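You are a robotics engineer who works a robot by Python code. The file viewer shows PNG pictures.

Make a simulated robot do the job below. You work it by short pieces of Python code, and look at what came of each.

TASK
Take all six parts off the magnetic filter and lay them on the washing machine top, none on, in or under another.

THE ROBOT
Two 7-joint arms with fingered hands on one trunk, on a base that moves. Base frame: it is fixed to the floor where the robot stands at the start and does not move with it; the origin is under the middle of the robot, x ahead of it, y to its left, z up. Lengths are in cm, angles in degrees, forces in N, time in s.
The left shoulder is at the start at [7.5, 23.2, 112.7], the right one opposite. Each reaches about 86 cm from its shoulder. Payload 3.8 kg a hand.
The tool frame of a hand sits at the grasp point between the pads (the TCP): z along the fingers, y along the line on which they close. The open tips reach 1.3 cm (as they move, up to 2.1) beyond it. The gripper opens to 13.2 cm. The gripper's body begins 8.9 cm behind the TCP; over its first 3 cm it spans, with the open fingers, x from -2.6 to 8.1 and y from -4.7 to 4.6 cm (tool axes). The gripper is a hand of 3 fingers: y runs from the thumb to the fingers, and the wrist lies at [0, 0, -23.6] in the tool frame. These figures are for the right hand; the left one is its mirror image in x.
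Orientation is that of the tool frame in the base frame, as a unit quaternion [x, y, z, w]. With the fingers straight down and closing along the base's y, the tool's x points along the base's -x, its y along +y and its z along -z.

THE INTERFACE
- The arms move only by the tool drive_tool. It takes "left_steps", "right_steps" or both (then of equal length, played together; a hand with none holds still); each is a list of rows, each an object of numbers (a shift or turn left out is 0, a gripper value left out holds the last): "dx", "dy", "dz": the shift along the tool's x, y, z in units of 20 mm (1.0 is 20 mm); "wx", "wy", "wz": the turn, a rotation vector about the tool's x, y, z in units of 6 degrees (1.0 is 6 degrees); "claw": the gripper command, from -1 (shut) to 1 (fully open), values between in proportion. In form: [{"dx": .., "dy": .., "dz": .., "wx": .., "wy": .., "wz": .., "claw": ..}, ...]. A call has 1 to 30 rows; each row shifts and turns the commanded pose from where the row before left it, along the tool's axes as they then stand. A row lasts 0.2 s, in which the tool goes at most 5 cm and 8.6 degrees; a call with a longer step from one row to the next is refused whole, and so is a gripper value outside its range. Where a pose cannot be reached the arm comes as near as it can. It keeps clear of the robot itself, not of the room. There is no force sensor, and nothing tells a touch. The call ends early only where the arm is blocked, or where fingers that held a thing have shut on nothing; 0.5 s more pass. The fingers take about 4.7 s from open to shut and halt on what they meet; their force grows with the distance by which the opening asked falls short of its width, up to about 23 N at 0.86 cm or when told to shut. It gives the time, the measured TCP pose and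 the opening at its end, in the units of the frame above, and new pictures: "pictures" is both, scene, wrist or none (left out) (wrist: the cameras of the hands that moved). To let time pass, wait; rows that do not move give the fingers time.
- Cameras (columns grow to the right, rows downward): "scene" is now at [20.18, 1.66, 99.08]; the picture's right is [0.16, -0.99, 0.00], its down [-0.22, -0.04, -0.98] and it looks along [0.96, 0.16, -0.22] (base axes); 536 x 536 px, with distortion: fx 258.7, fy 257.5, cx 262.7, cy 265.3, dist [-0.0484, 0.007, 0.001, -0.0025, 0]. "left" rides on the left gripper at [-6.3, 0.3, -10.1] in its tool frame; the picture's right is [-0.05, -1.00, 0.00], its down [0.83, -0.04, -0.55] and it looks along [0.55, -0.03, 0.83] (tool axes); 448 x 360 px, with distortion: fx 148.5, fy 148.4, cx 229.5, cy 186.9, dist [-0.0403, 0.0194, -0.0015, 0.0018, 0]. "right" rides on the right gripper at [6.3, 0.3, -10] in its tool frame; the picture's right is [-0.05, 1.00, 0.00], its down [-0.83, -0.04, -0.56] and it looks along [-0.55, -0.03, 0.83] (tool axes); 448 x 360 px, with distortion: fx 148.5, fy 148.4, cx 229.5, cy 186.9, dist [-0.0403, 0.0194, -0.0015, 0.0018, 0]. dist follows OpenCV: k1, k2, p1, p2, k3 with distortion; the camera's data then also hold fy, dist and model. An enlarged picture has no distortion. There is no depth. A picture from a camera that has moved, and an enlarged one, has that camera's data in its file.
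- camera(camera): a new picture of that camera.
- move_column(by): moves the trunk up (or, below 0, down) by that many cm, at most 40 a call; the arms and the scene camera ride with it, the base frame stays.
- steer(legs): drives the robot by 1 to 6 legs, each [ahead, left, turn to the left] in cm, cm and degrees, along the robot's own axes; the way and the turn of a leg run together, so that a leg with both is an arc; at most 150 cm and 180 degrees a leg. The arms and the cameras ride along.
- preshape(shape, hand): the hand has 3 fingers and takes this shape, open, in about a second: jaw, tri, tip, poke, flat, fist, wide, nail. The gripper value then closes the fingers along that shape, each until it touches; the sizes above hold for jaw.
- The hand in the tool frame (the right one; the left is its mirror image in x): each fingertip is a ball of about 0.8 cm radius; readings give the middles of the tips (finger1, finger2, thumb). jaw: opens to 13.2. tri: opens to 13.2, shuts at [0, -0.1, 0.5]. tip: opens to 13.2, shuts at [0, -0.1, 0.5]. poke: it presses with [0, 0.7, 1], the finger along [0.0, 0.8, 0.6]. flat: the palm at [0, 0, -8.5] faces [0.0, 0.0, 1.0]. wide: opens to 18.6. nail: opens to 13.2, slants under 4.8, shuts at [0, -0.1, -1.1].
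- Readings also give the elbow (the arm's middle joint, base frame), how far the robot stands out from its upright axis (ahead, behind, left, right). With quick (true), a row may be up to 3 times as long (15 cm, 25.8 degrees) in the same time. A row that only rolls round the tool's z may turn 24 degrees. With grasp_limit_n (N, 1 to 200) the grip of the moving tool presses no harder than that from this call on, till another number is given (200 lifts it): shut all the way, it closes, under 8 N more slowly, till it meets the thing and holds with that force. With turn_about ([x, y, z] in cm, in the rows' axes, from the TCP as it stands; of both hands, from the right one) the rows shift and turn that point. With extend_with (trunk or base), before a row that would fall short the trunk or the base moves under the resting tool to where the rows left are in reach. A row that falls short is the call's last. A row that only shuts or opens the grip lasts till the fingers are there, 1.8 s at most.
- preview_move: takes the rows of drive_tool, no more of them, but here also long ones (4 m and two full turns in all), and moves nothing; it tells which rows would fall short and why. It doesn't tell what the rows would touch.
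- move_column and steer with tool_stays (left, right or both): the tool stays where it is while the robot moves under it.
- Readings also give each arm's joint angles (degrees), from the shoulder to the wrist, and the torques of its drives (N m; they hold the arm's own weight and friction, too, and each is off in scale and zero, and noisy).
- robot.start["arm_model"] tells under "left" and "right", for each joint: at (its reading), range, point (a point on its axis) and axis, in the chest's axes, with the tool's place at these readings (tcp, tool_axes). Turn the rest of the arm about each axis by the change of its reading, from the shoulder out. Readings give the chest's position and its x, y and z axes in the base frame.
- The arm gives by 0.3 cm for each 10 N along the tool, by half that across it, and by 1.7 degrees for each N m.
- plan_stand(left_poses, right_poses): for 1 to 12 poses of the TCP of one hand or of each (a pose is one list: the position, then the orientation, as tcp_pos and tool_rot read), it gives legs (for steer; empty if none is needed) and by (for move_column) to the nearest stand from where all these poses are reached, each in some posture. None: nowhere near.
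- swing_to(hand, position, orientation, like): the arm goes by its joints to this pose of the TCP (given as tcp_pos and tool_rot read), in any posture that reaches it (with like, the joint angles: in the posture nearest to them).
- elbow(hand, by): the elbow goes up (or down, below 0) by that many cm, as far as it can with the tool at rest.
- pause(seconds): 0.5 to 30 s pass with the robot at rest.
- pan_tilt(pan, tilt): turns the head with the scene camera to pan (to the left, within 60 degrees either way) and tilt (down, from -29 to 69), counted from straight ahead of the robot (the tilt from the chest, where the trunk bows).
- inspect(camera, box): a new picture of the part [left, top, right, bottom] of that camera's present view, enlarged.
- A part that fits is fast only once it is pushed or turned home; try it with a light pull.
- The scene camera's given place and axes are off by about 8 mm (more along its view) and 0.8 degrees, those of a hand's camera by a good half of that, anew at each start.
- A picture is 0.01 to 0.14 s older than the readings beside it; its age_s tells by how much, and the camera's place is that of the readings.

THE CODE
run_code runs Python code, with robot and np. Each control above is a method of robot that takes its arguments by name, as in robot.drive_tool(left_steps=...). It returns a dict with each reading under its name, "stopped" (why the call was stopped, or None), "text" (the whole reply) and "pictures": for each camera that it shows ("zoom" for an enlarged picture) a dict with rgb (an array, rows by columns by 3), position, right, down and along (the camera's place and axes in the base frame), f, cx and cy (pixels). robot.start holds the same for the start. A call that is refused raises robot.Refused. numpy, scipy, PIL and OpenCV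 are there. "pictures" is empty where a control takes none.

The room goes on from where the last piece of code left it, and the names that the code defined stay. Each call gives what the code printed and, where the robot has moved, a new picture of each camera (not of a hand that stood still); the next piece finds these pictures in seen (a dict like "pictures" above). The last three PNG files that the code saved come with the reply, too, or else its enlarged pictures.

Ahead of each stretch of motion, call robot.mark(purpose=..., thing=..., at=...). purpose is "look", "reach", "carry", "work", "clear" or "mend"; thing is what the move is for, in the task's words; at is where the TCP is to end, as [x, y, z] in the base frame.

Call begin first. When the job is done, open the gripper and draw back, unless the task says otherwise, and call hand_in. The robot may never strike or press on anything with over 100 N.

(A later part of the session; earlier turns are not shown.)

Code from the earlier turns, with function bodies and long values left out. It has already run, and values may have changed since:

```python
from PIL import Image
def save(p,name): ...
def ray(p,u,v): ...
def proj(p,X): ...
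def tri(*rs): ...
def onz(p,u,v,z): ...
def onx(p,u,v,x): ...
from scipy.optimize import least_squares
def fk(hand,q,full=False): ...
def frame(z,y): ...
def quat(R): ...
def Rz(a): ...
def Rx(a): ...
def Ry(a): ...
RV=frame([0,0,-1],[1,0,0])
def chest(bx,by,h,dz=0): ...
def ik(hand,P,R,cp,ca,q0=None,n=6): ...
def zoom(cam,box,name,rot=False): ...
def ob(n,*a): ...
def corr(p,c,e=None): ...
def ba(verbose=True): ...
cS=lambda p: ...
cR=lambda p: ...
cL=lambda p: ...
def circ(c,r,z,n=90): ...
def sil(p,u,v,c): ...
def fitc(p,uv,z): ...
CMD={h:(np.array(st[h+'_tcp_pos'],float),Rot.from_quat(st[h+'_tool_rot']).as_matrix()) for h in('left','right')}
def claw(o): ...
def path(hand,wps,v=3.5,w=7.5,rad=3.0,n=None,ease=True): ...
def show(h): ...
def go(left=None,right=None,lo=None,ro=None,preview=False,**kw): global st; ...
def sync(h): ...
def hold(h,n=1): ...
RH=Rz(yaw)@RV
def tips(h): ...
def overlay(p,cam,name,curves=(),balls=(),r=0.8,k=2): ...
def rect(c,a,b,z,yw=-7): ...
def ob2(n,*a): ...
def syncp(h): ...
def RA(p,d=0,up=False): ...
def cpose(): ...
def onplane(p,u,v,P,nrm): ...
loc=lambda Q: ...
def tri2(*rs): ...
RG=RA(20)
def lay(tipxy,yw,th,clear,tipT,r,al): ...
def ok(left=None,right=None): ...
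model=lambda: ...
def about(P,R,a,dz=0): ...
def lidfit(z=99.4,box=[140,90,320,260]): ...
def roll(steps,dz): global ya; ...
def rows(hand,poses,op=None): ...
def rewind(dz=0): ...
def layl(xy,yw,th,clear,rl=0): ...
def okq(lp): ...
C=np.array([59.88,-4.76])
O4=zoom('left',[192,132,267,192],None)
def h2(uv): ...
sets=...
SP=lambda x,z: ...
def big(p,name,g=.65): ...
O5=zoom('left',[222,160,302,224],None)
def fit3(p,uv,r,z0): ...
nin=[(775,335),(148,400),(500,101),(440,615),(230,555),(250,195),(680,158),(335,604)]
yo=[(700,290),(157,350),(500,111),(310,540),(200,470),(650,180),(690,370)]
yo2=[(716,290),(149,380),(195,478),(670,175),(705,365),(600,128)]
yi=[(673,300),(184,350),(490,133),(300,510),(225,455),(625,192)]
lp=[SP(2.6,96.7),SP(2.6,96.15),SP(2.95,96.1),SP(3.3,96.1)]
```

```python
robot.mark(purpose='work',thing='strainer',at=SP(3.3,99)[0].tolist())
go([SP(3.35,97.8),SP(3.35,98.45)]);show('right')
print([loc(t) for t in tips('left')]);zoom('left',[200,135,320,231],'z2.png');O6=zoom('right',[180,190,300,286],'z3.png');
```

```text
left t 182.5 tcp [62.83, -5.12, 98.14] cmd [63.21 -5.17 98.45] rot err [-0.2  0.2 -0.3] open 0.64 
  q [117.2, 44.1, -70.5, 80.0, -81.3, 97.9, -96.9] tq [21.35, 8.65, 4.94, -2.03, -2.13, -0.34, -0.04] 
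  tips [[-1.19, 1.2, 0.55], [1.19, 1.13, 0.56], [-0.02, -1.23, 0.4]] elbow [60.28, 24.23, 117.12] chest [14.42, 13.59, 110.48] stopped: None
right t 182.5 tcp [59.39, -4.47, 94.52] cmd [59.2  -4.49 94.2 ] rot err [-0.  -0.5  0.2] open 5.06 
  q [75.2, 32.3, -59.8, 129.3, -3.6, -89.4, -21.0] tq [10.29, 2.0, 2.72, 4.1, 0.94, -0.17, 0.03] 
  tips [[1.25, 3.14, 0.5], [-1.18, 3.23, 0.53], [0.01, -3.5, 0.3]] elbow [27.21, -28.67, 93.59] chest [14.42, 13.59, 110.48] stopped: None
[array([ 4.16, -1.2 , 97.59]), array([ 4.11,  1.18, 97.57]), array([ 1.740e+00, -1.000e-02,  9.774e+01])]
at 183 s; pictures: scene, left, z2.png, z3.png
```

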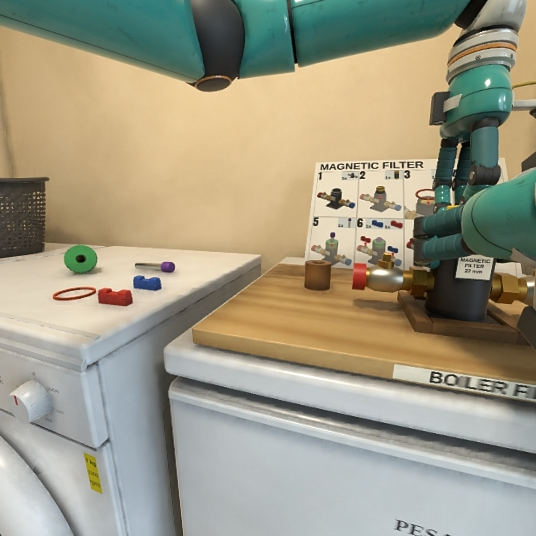

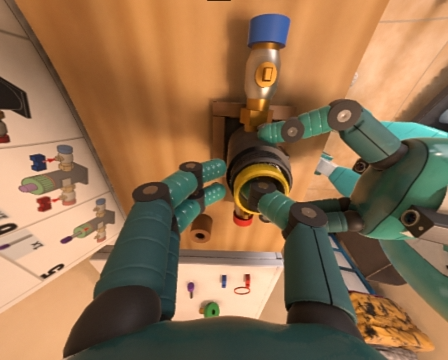

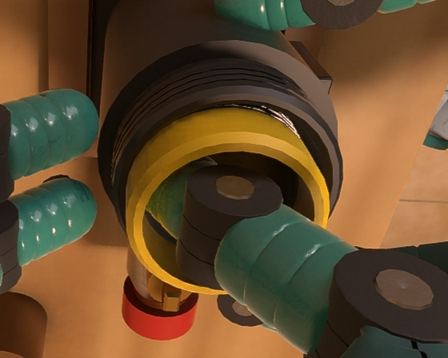

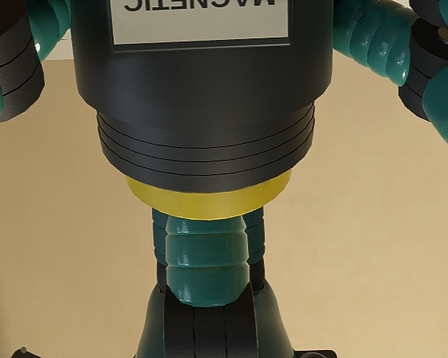

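```python
go([SP(3.3,99.05),SP(3.3,99.6)]);print([loc(t) for t in tips('left')]);O6=zoom('right',[180,200,300,296],'z1.png')
go([SP(3.15,99.6),SP(2.9,99.55),SP(2.65,99.5),SP(2.4,99.5),SP(2.2,99.5),SP(2.1,99.5)],lo=0,grasp_limit_n=14);show('right')
print([loc(t) for t in tips('left')]);zoom('left',[190,130,310,226],'z2.png');O6=zoom('right',[180,200,300,296],'z3.png');
```

```text
left t 183.4 tcp [63.05, -5.25, 99.39] cmd [63.16 -5.16 99.6 ] rot err [-0.2  0.2 -0.3] open 0.75 
  q [118.1, 44.1, -70.1, 79.3, -80.8, 99.0, -97.2] tq [21.24, 8.1, 4.77, -1.88, -2.07, -0.37, -0.03] 
  tips [[-1.19, 1.2, 0.55], [1.19, 1.13, 0.56], [0.0, -1.13, 0.42]] elbow [59.72, 24.14, 117.85] chest [14.43, 13.59, 110.48] stopped: None
[array([ 4.4 , -1.3 , 98.84]), array([ 4.34,  1.08, 98.82]), array([ 2.07, -0.1 , 98.97])]
left t 185.0 tcp [62.2, -5.07, 99.45] cmd [61.96 -5.02 99.5 ] rot err [-0.2 -0.2  0. ] open 0.24 
  q [118.2, 44.6, -69.8, 81.6, -80.7, 98.9, -95.0] tq [18.01, 3.3, 4.41, 0.66, 1.2, -0.15, 0.02] 
  tips [[-1.17, 0.34, 0.29], [1.2, 0.38, 0.45], [0.04, -0.92, 0.36]] elbow [60.1, 24.57, 117.71] chest [14.47, 13.59, 110.49] stopped: None
right t 185.0 tcp [59.17, -4.41, 94.42] cmd [59.2  -4.49 94.2 ] rot err [ 0.1 -0.5  0.2] open 5.05 
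  q [75.1, 32.3, -59.9, 129.6, -3.6, -89.6, -21.0] tq [10.38, 2.1, 2.86, 2.92, 0.52, 0.27, 0.03] 
  tips [[1.25, 3.14, 0.5], [-1.18, 3.23, 0.53], [0.01, -3.5, 0.3]] elbow [27.21, -28.67, 93.59] chest [14.47, 13.59, 110.49] stopped: None
[array([ 2.68, -1.2 , 99.16]), array([ 2.72,  1.17, 99.  ]), array([1.420e+00, 1.000e-02, 9.909e+01])]
at 185 s; pictures: scene, left, z1.png, z2.png, z3.png
```

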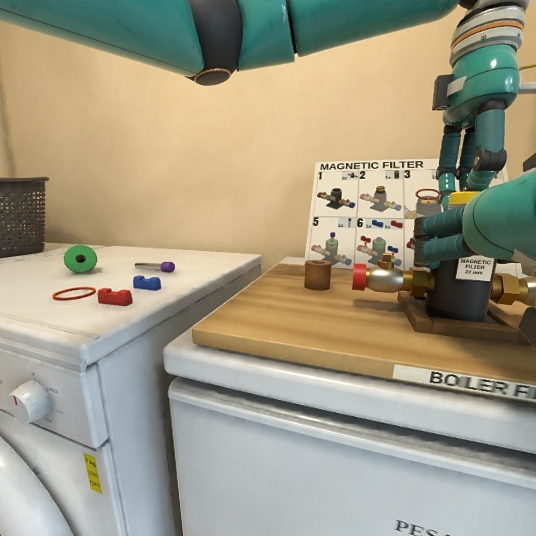

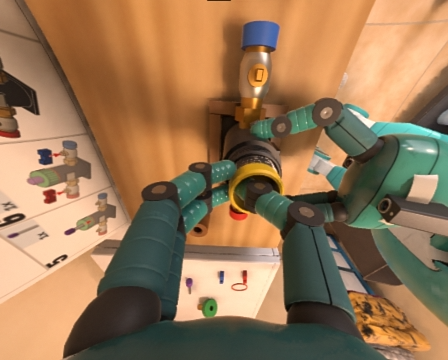

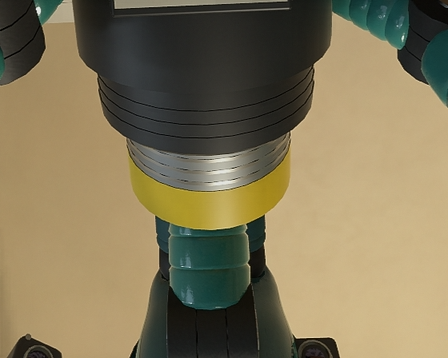

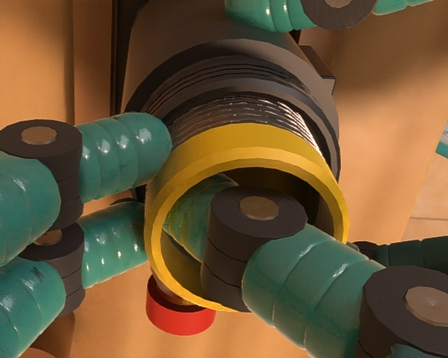

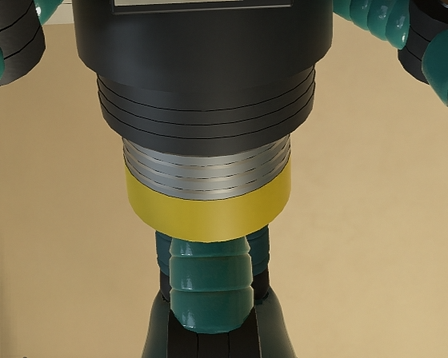

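```python
go([SP(2.45,99.6),SP(2.5,100.2),SP(2.5,101.1),SP(2.45,102.1),SP(2.45,103),SP(2.45,103.5)]);show('right')
print([loc(t) for t in tips('left')]);zoom('left',[190,130,310,226],'z2.png');O6=zoom('right',[160,200,320,328],'z3.png');O7=zoom('scene',[410,120,530,240],'z1.png')
```

```text
left t 186.6 tcp [62.19, -5.15, 103.35] cmd [ 62.31  -5.06 103.5 ] rot err [-0.3  0.   0. ] open 0.26 
  q [121.8, 44.0, -68.3, 77.7, -78.7, 102.8, -96.7] tq [19.52, 4.77, 4.54, -0.56, 0.06, -0.02, -0.02] 
  tips [[-1.17, 0.34, 0.29], [1.19, 0.38, 0.35], [-0.01, -0.95, 0.25]] elbow [59.5, 24.04, 119.62] chest [14.45, 13.58, 110.48] stopped: None
right t 186.6 tcp [59.18, -4.41, 94.43] cmd [59.2  -4.49 94.2 ] rot err [ 0.1 -0.5  0.2] open 5.05 
  q [75.1, 32.3, -59.9, 129.6, -3.5, -89.5, -21.0] tq [10.58, 2.12, 3.14, 3.1, 0.51, 0.07, 0.06] 
  tips [[1.25, 3.14, 0.5], [-1.18, 3.23, 0.53], [0.01, -3.5, 0.3]] elbow [27.21, -28.67, 93.59] chest [14.45, 13.58, 110.48] stopped: None
[array([  2.68,  -1.28, 103.07]), array([  2.72,   1.08, 102.99]), array([  1.39,  -0.12, 103.1 ])]
at 187 s; pictures: scene, left, z2.png, z3.png, z1.png
```

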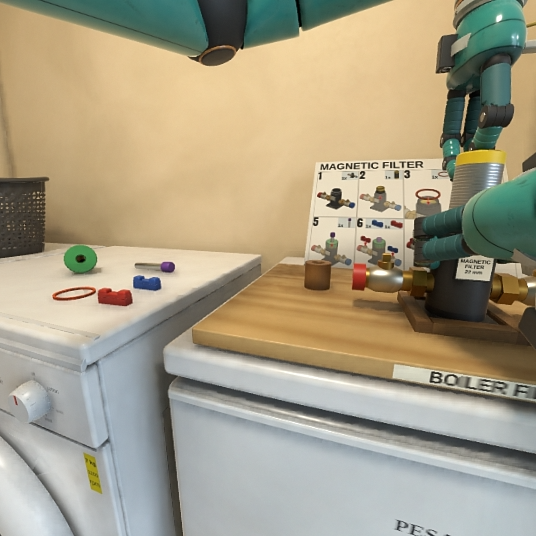

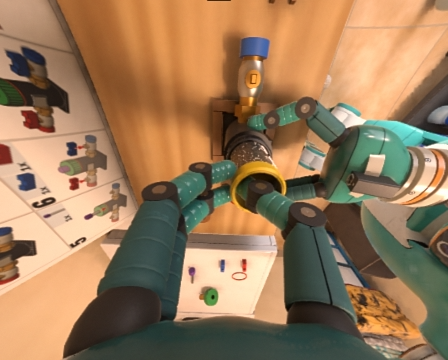

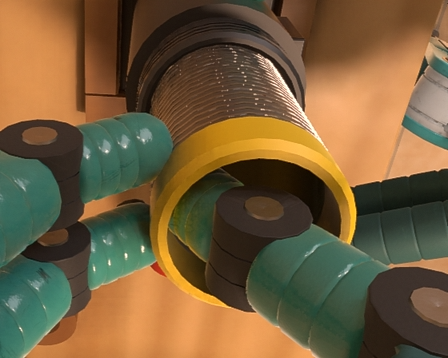

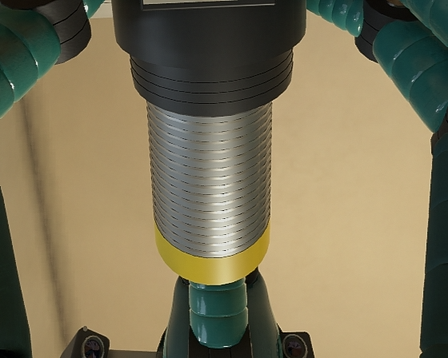

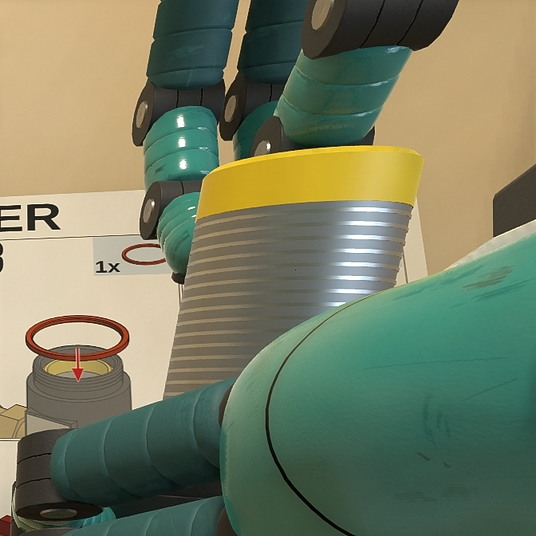

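```python
lp=path('left',[SP(2.45,108)],v=1.1)
if ok(lp): go(lp)
print([loc(t) for t in tips('left')]);O8=zoom('left',[190,115,310,220],'z2.png');O6=zoom('right',[160,215,320,343],'z3.png');O7=zoom('scene',[410,95,535,220],'z1.png')
```

```text
left t 188.3 tcp [62.22, -5.12, 107.94] cmd [ 62.31  -5.06 108.  ] rot err [-0.2  0.1  0. ] open 0.26 
  q [129.6, 44.2, -74.0, 72.5, -72.3, 103.4, -99.9] tq [18.43, 5.6, 4.17, -0.8, 0.03, -0.08, -0.04] 
  tips [[-1.17, 0.34, 0.29], [1.19, 0.38, 0.35], [-0.01, -0.95, 0.25]] elbow [58.12, 23.58, 123.64] chest [14.38, 13.62, 110.48] stopped: None
[array([  2.71,  -1.24, 107.65]), array([  2.75,   1.12, 107.58]), array([ 1.4200e+00, -8.0000e-02,  1.0769e+02])]
at 188 s; pictures: scene, left, z2.png, z3.png, z1.png
```

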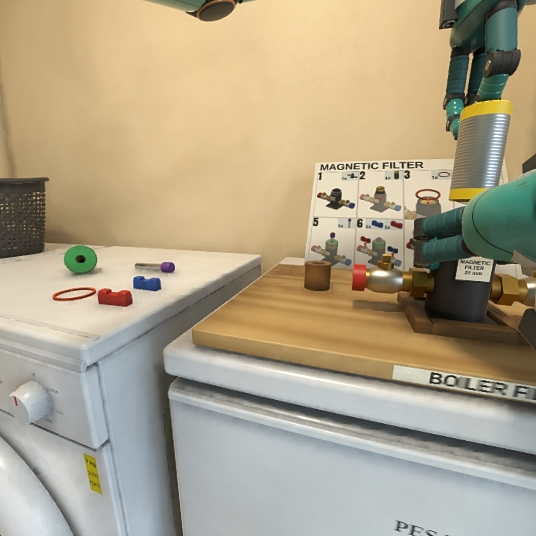

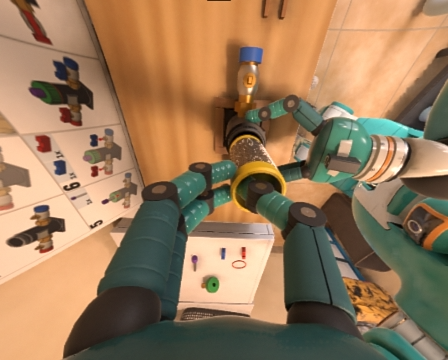

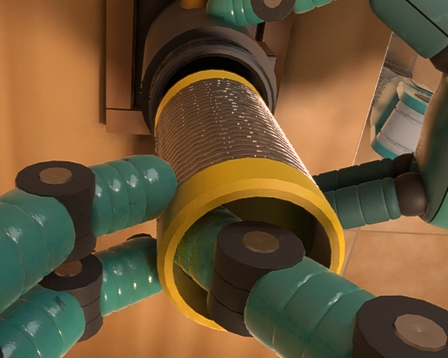

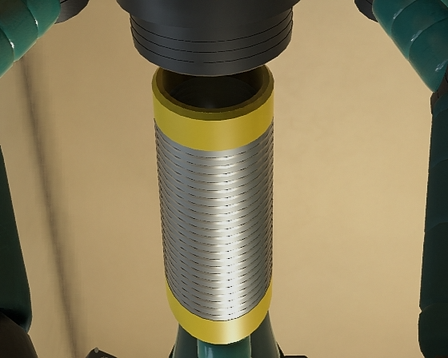

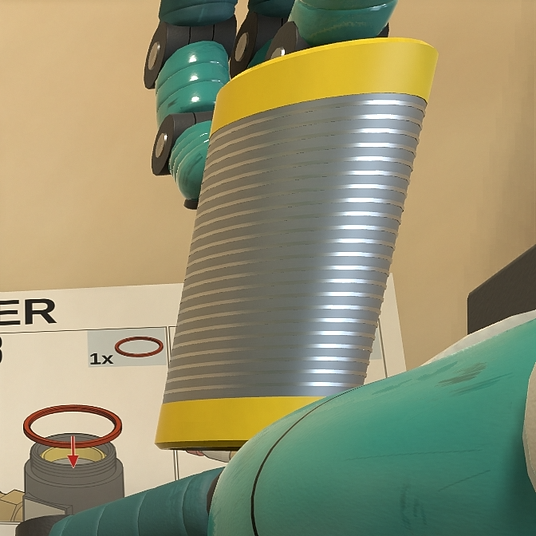

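```python
for n,u,v in[('botL',156,444),('botL2',164,448),('bandL',162,405),('topL',219,85),('topR',438,57),('midR',365,378)]: print(n,sil(cS(O7),u,v,C))
top=fitc(cL(O8),[(160,262),(345,255),(250,183),(185,308),(190,205),(315,203)],108.9);print(top,loc(np.r_[top[0][:2],108.9]))
print('bottom centre',[loc(q) for q in [tri(ray(cR(O6),213,88),ray(cS(O7),252,447))[0]]])
cur=robot.camera(camera='left')['pictures']['left']
for n,u,v,z in[('ring',239,264.5,85.2),('red',244,252,86.5),('blue',223,253,86.5),('maghead',194,259,86.2),('magtip',196,270,85.7),('lid',213,284,88)]: print(n,onz(cL(cur),u,v,z))
```

```text
botL (2.19, 100.16)
botL2 (1.99, 100.04)
bandL (2.19, 101.21)
topL (2.06, 109.25)
topR (-2.05, 108.9)
midR (-1.9, 101.68)
(array([60.19, -5.05,  1.96]), np.float64(0.08)) [  0.34  -0.25 108.9 ]
bottom centre [array([-1.8000e-01,  9.0000e-02,  1.0005e+02])]
ring [62.19 48.46 85.2 ]
red [60.09 37.68 86.5 ]
blue [67.73 37.84 86.5 ]
maghead [79.33 41.72 86.2 ]
magtip [80.51 50.97 85.7 ]
lid [74.09 58.83 88.  ]
at 188 s; pictures: none, as the robot has not moved
```

```python
RS=Rz(15)@RV;SC=np.array([72,48.3]);SD=np.r_[SC,92.88]+2.4*RS[:,1]
lp=path('left',[([63,2,109],RH),([70,32,103.5],Rz(8)@RV),(SD+[0,0,6.5],RS),(SD+[0,0,.9],RS)],v=3.2,rad=3.5)
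Gm=np.array([59.2,-4.47,94.55])
_c=CMD['right'];CMD['right']=(Gm,RG)
rp=[(Gm,RG)]*6+path('right',[(Gm-5.5*RG[:,2]+[0,0,.3],RG),([51,-16,102],RA(38,24))],v=2,w=5,rad=2.5)
CMD['right']=_c
print(len(lp),len(rp))
robot.mark(purpose='carry',thing='strainer',at=SD.tolist())
if ok(lp,rp): go(lp,rp,ro={1:6.9})
O7=zoom('scene',[50,200,170,320],'z1.png');O8=zoom('left',[190,115,310,220],'z2.png')
```

```text
22 18
left t 193.1 tcp [74.23, 48.82, 93.52] cmd [74.32 48.92 93.78] rot err [ 0.2  0.  -0. ] open 0.16 
  q [95.3, 114.3, -81.7, 89.6, -71.9, 82.1, -140.6] tq [6.37, 7.95, 4.49, -1.01, 0.06, -0.06, -0.08] 
  tips [[-1.18, 0.31, 0.35], [1.26, 0.19, 0.33], [-0.01, -0.95, 0.25]] elbow [46.08, 58.31, 120.57] chest [14.42, 13.62, 110.48] stopped: None
right t 193.1 tcp [50.83, -15.98, 101.89] cmd [ 51. -16. 102.] rot err [0.  0.1 0. ] open 6.85 
  q [62.7, 45.5, -6.8, 134.4, 61.8, -91.8, -67.6] tq [11.62, 5.08, 3.85, 1.38, -0.41, 0.73, 0.04] 
  tips [[1.17, 4.15, 0.49], [-1.18, 4.17, 0.52], [-0.02, -4.41, 0.4]] elbow [18.42, -35.19, 94.19] chest [14.42, 13.62, 110.48] stopped: None
at 193 s; pictures: scene, right, left, z1.png, z2.png
```

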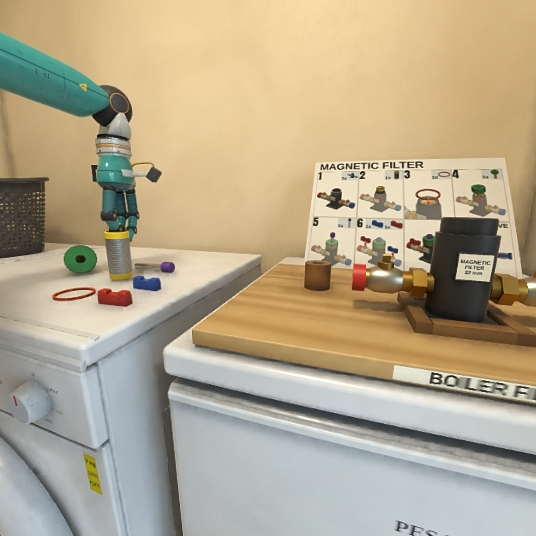

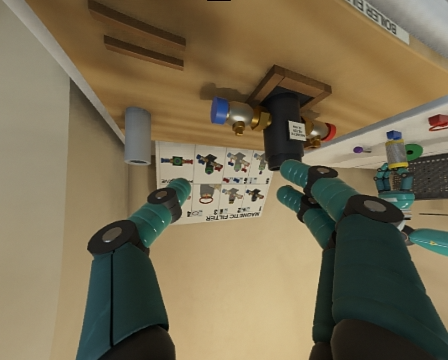

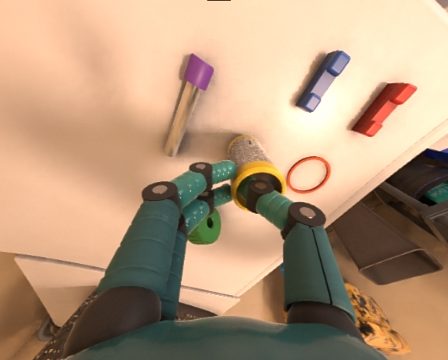

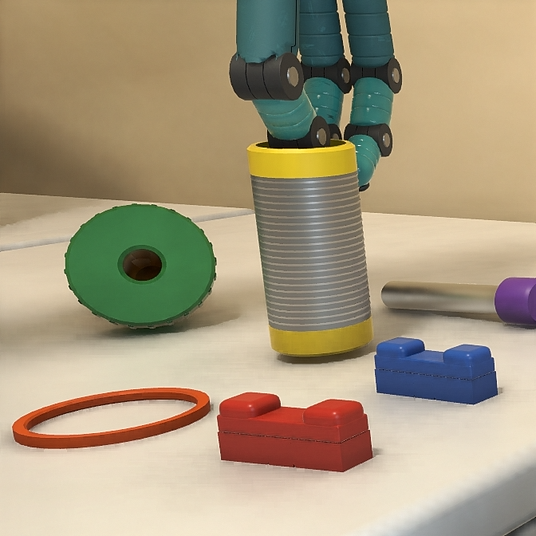

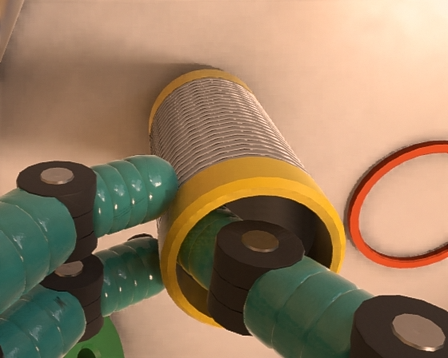

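```python
P=CMD['left'][0]
go([(P-[0,0,.4],RS),(P-[0,0,.75],RS),(P-[0,0,.75],RS)],lo={2:0.9})
O7=zoom('scene',[50,200,170,320],'z1.png');O8=zoom('left',[190,115,310,220],'z2.png')
```

```text
left t 194.6 tcp [74.28, 48.82, 92.8] cmd [74.32 48.92 93.03] rot err [ 0.  0. -0.] open 0.79 
  q [94.6, 114.2, -82.2, 89.8, -71.8, 80.8, -140.6] tq [6.19, 7.73, 4.43, -1.06, 0.0, -0.03, -0.05] 
  tips [[-1.22, 1.0, 0.47], [1.19, 0.94, 0.51], [-0.01, -1.29, 0.4]] elbow [46.18, 58.49, 120.6] chest [14.41, 13.62, 110.48] stopped: None
at 195 s; pictures: scene, left, z1.png, z2.png
```

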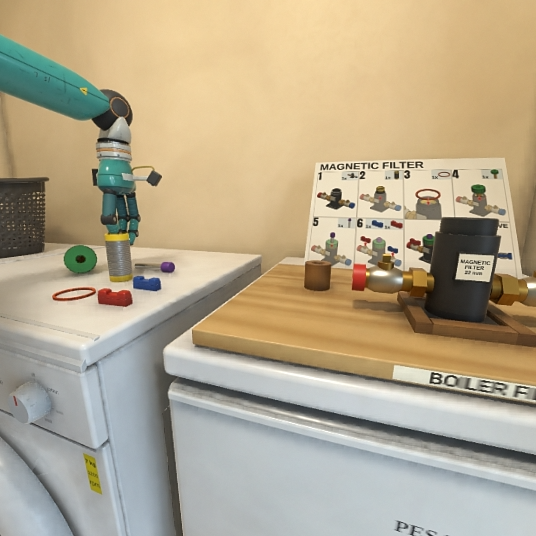

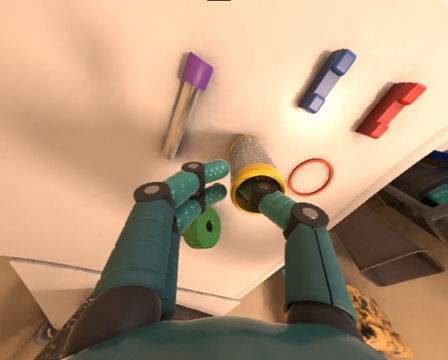

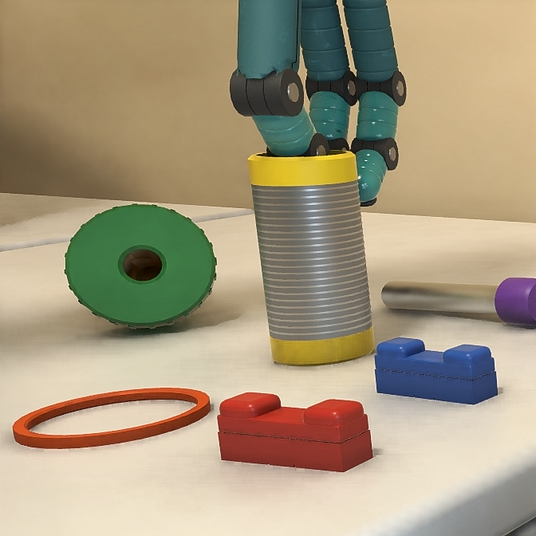

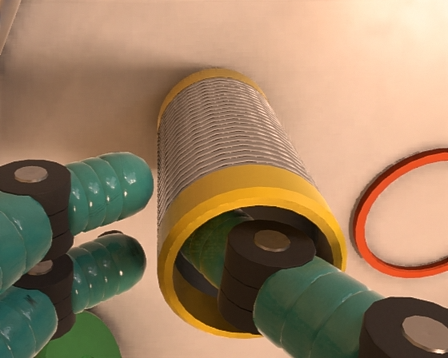

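```python
P=CMD['left'][0]-.12*RS[:,1];END=[66,36,104]
robot.mark(purpose='clear',thing='strainer',at=END)
lp=path('left',[(P+[0,0,.8],RS),(P+[0,0,7.5],RS),(END,Rz(15)@Rx(-8)@RV)],v=2.2,rad=2.5)
if ok(lp): go(lp,lo={5:13.2},grasp_limit_n=200)
F1=zoom('scene',[35,205,195,335],'z1.png');F2=zoom('left',[120,130,330,298],'z2.png');F3=zoom('right',[80,0,350,216],'z3.png')
```

```text
left t 197.6 tcp [65.99, 35.98, 103.86] cmd [ 66.  36. 104.] rot err [-0.2 -0.2  0.3] open 13.14 
  q [110.2, 118.5, -71.6, 111.9, -64.6, 92.0, -115.5] tq [5.62, 1.96, 4.28, -1.29, 0.14, -0.12, -0.08] 
  tips [[-1.14, 7.47, 0.62], [1.18, 7.43, 0.57], [0.08, -7.52, 0.36]] elbow [43.69, 59.87, 121.09] chest [14.4, 13.62, 110.47] stopped: None
at 198 s; pictures: scene, left, z1.png, z2.png, z3.png
```

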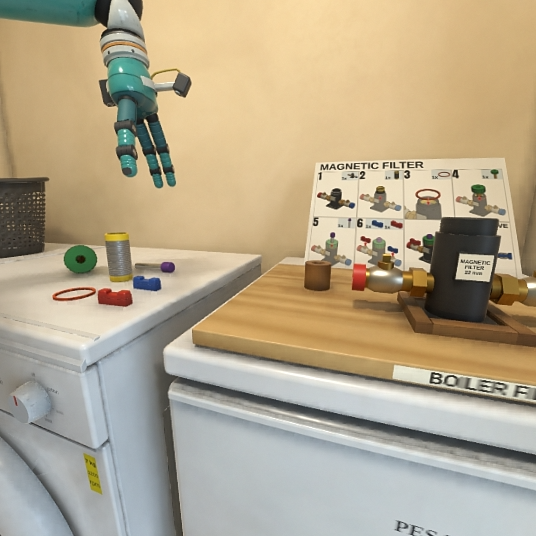

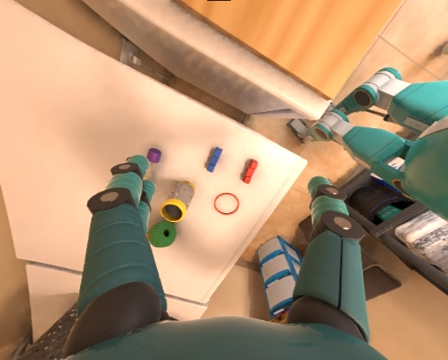

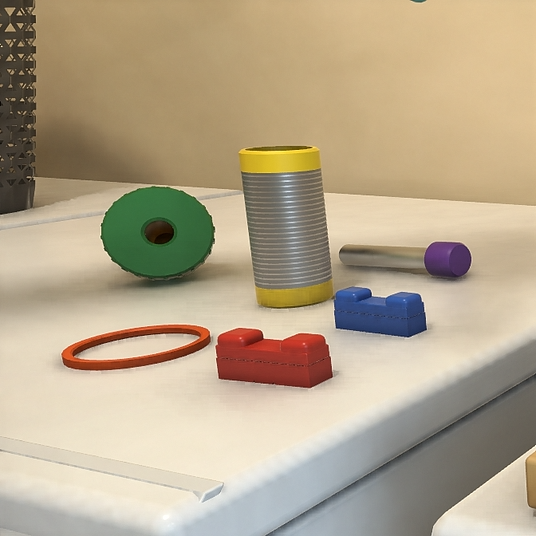

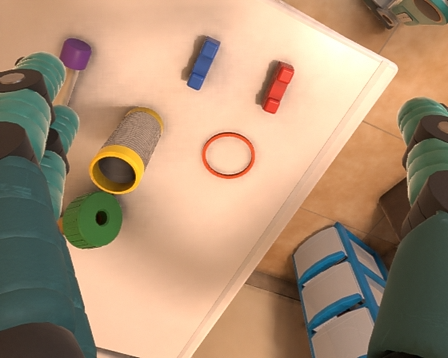

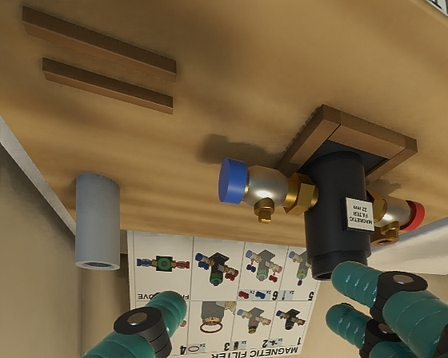

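Request:
hand_in()

```text
Handed in.
```

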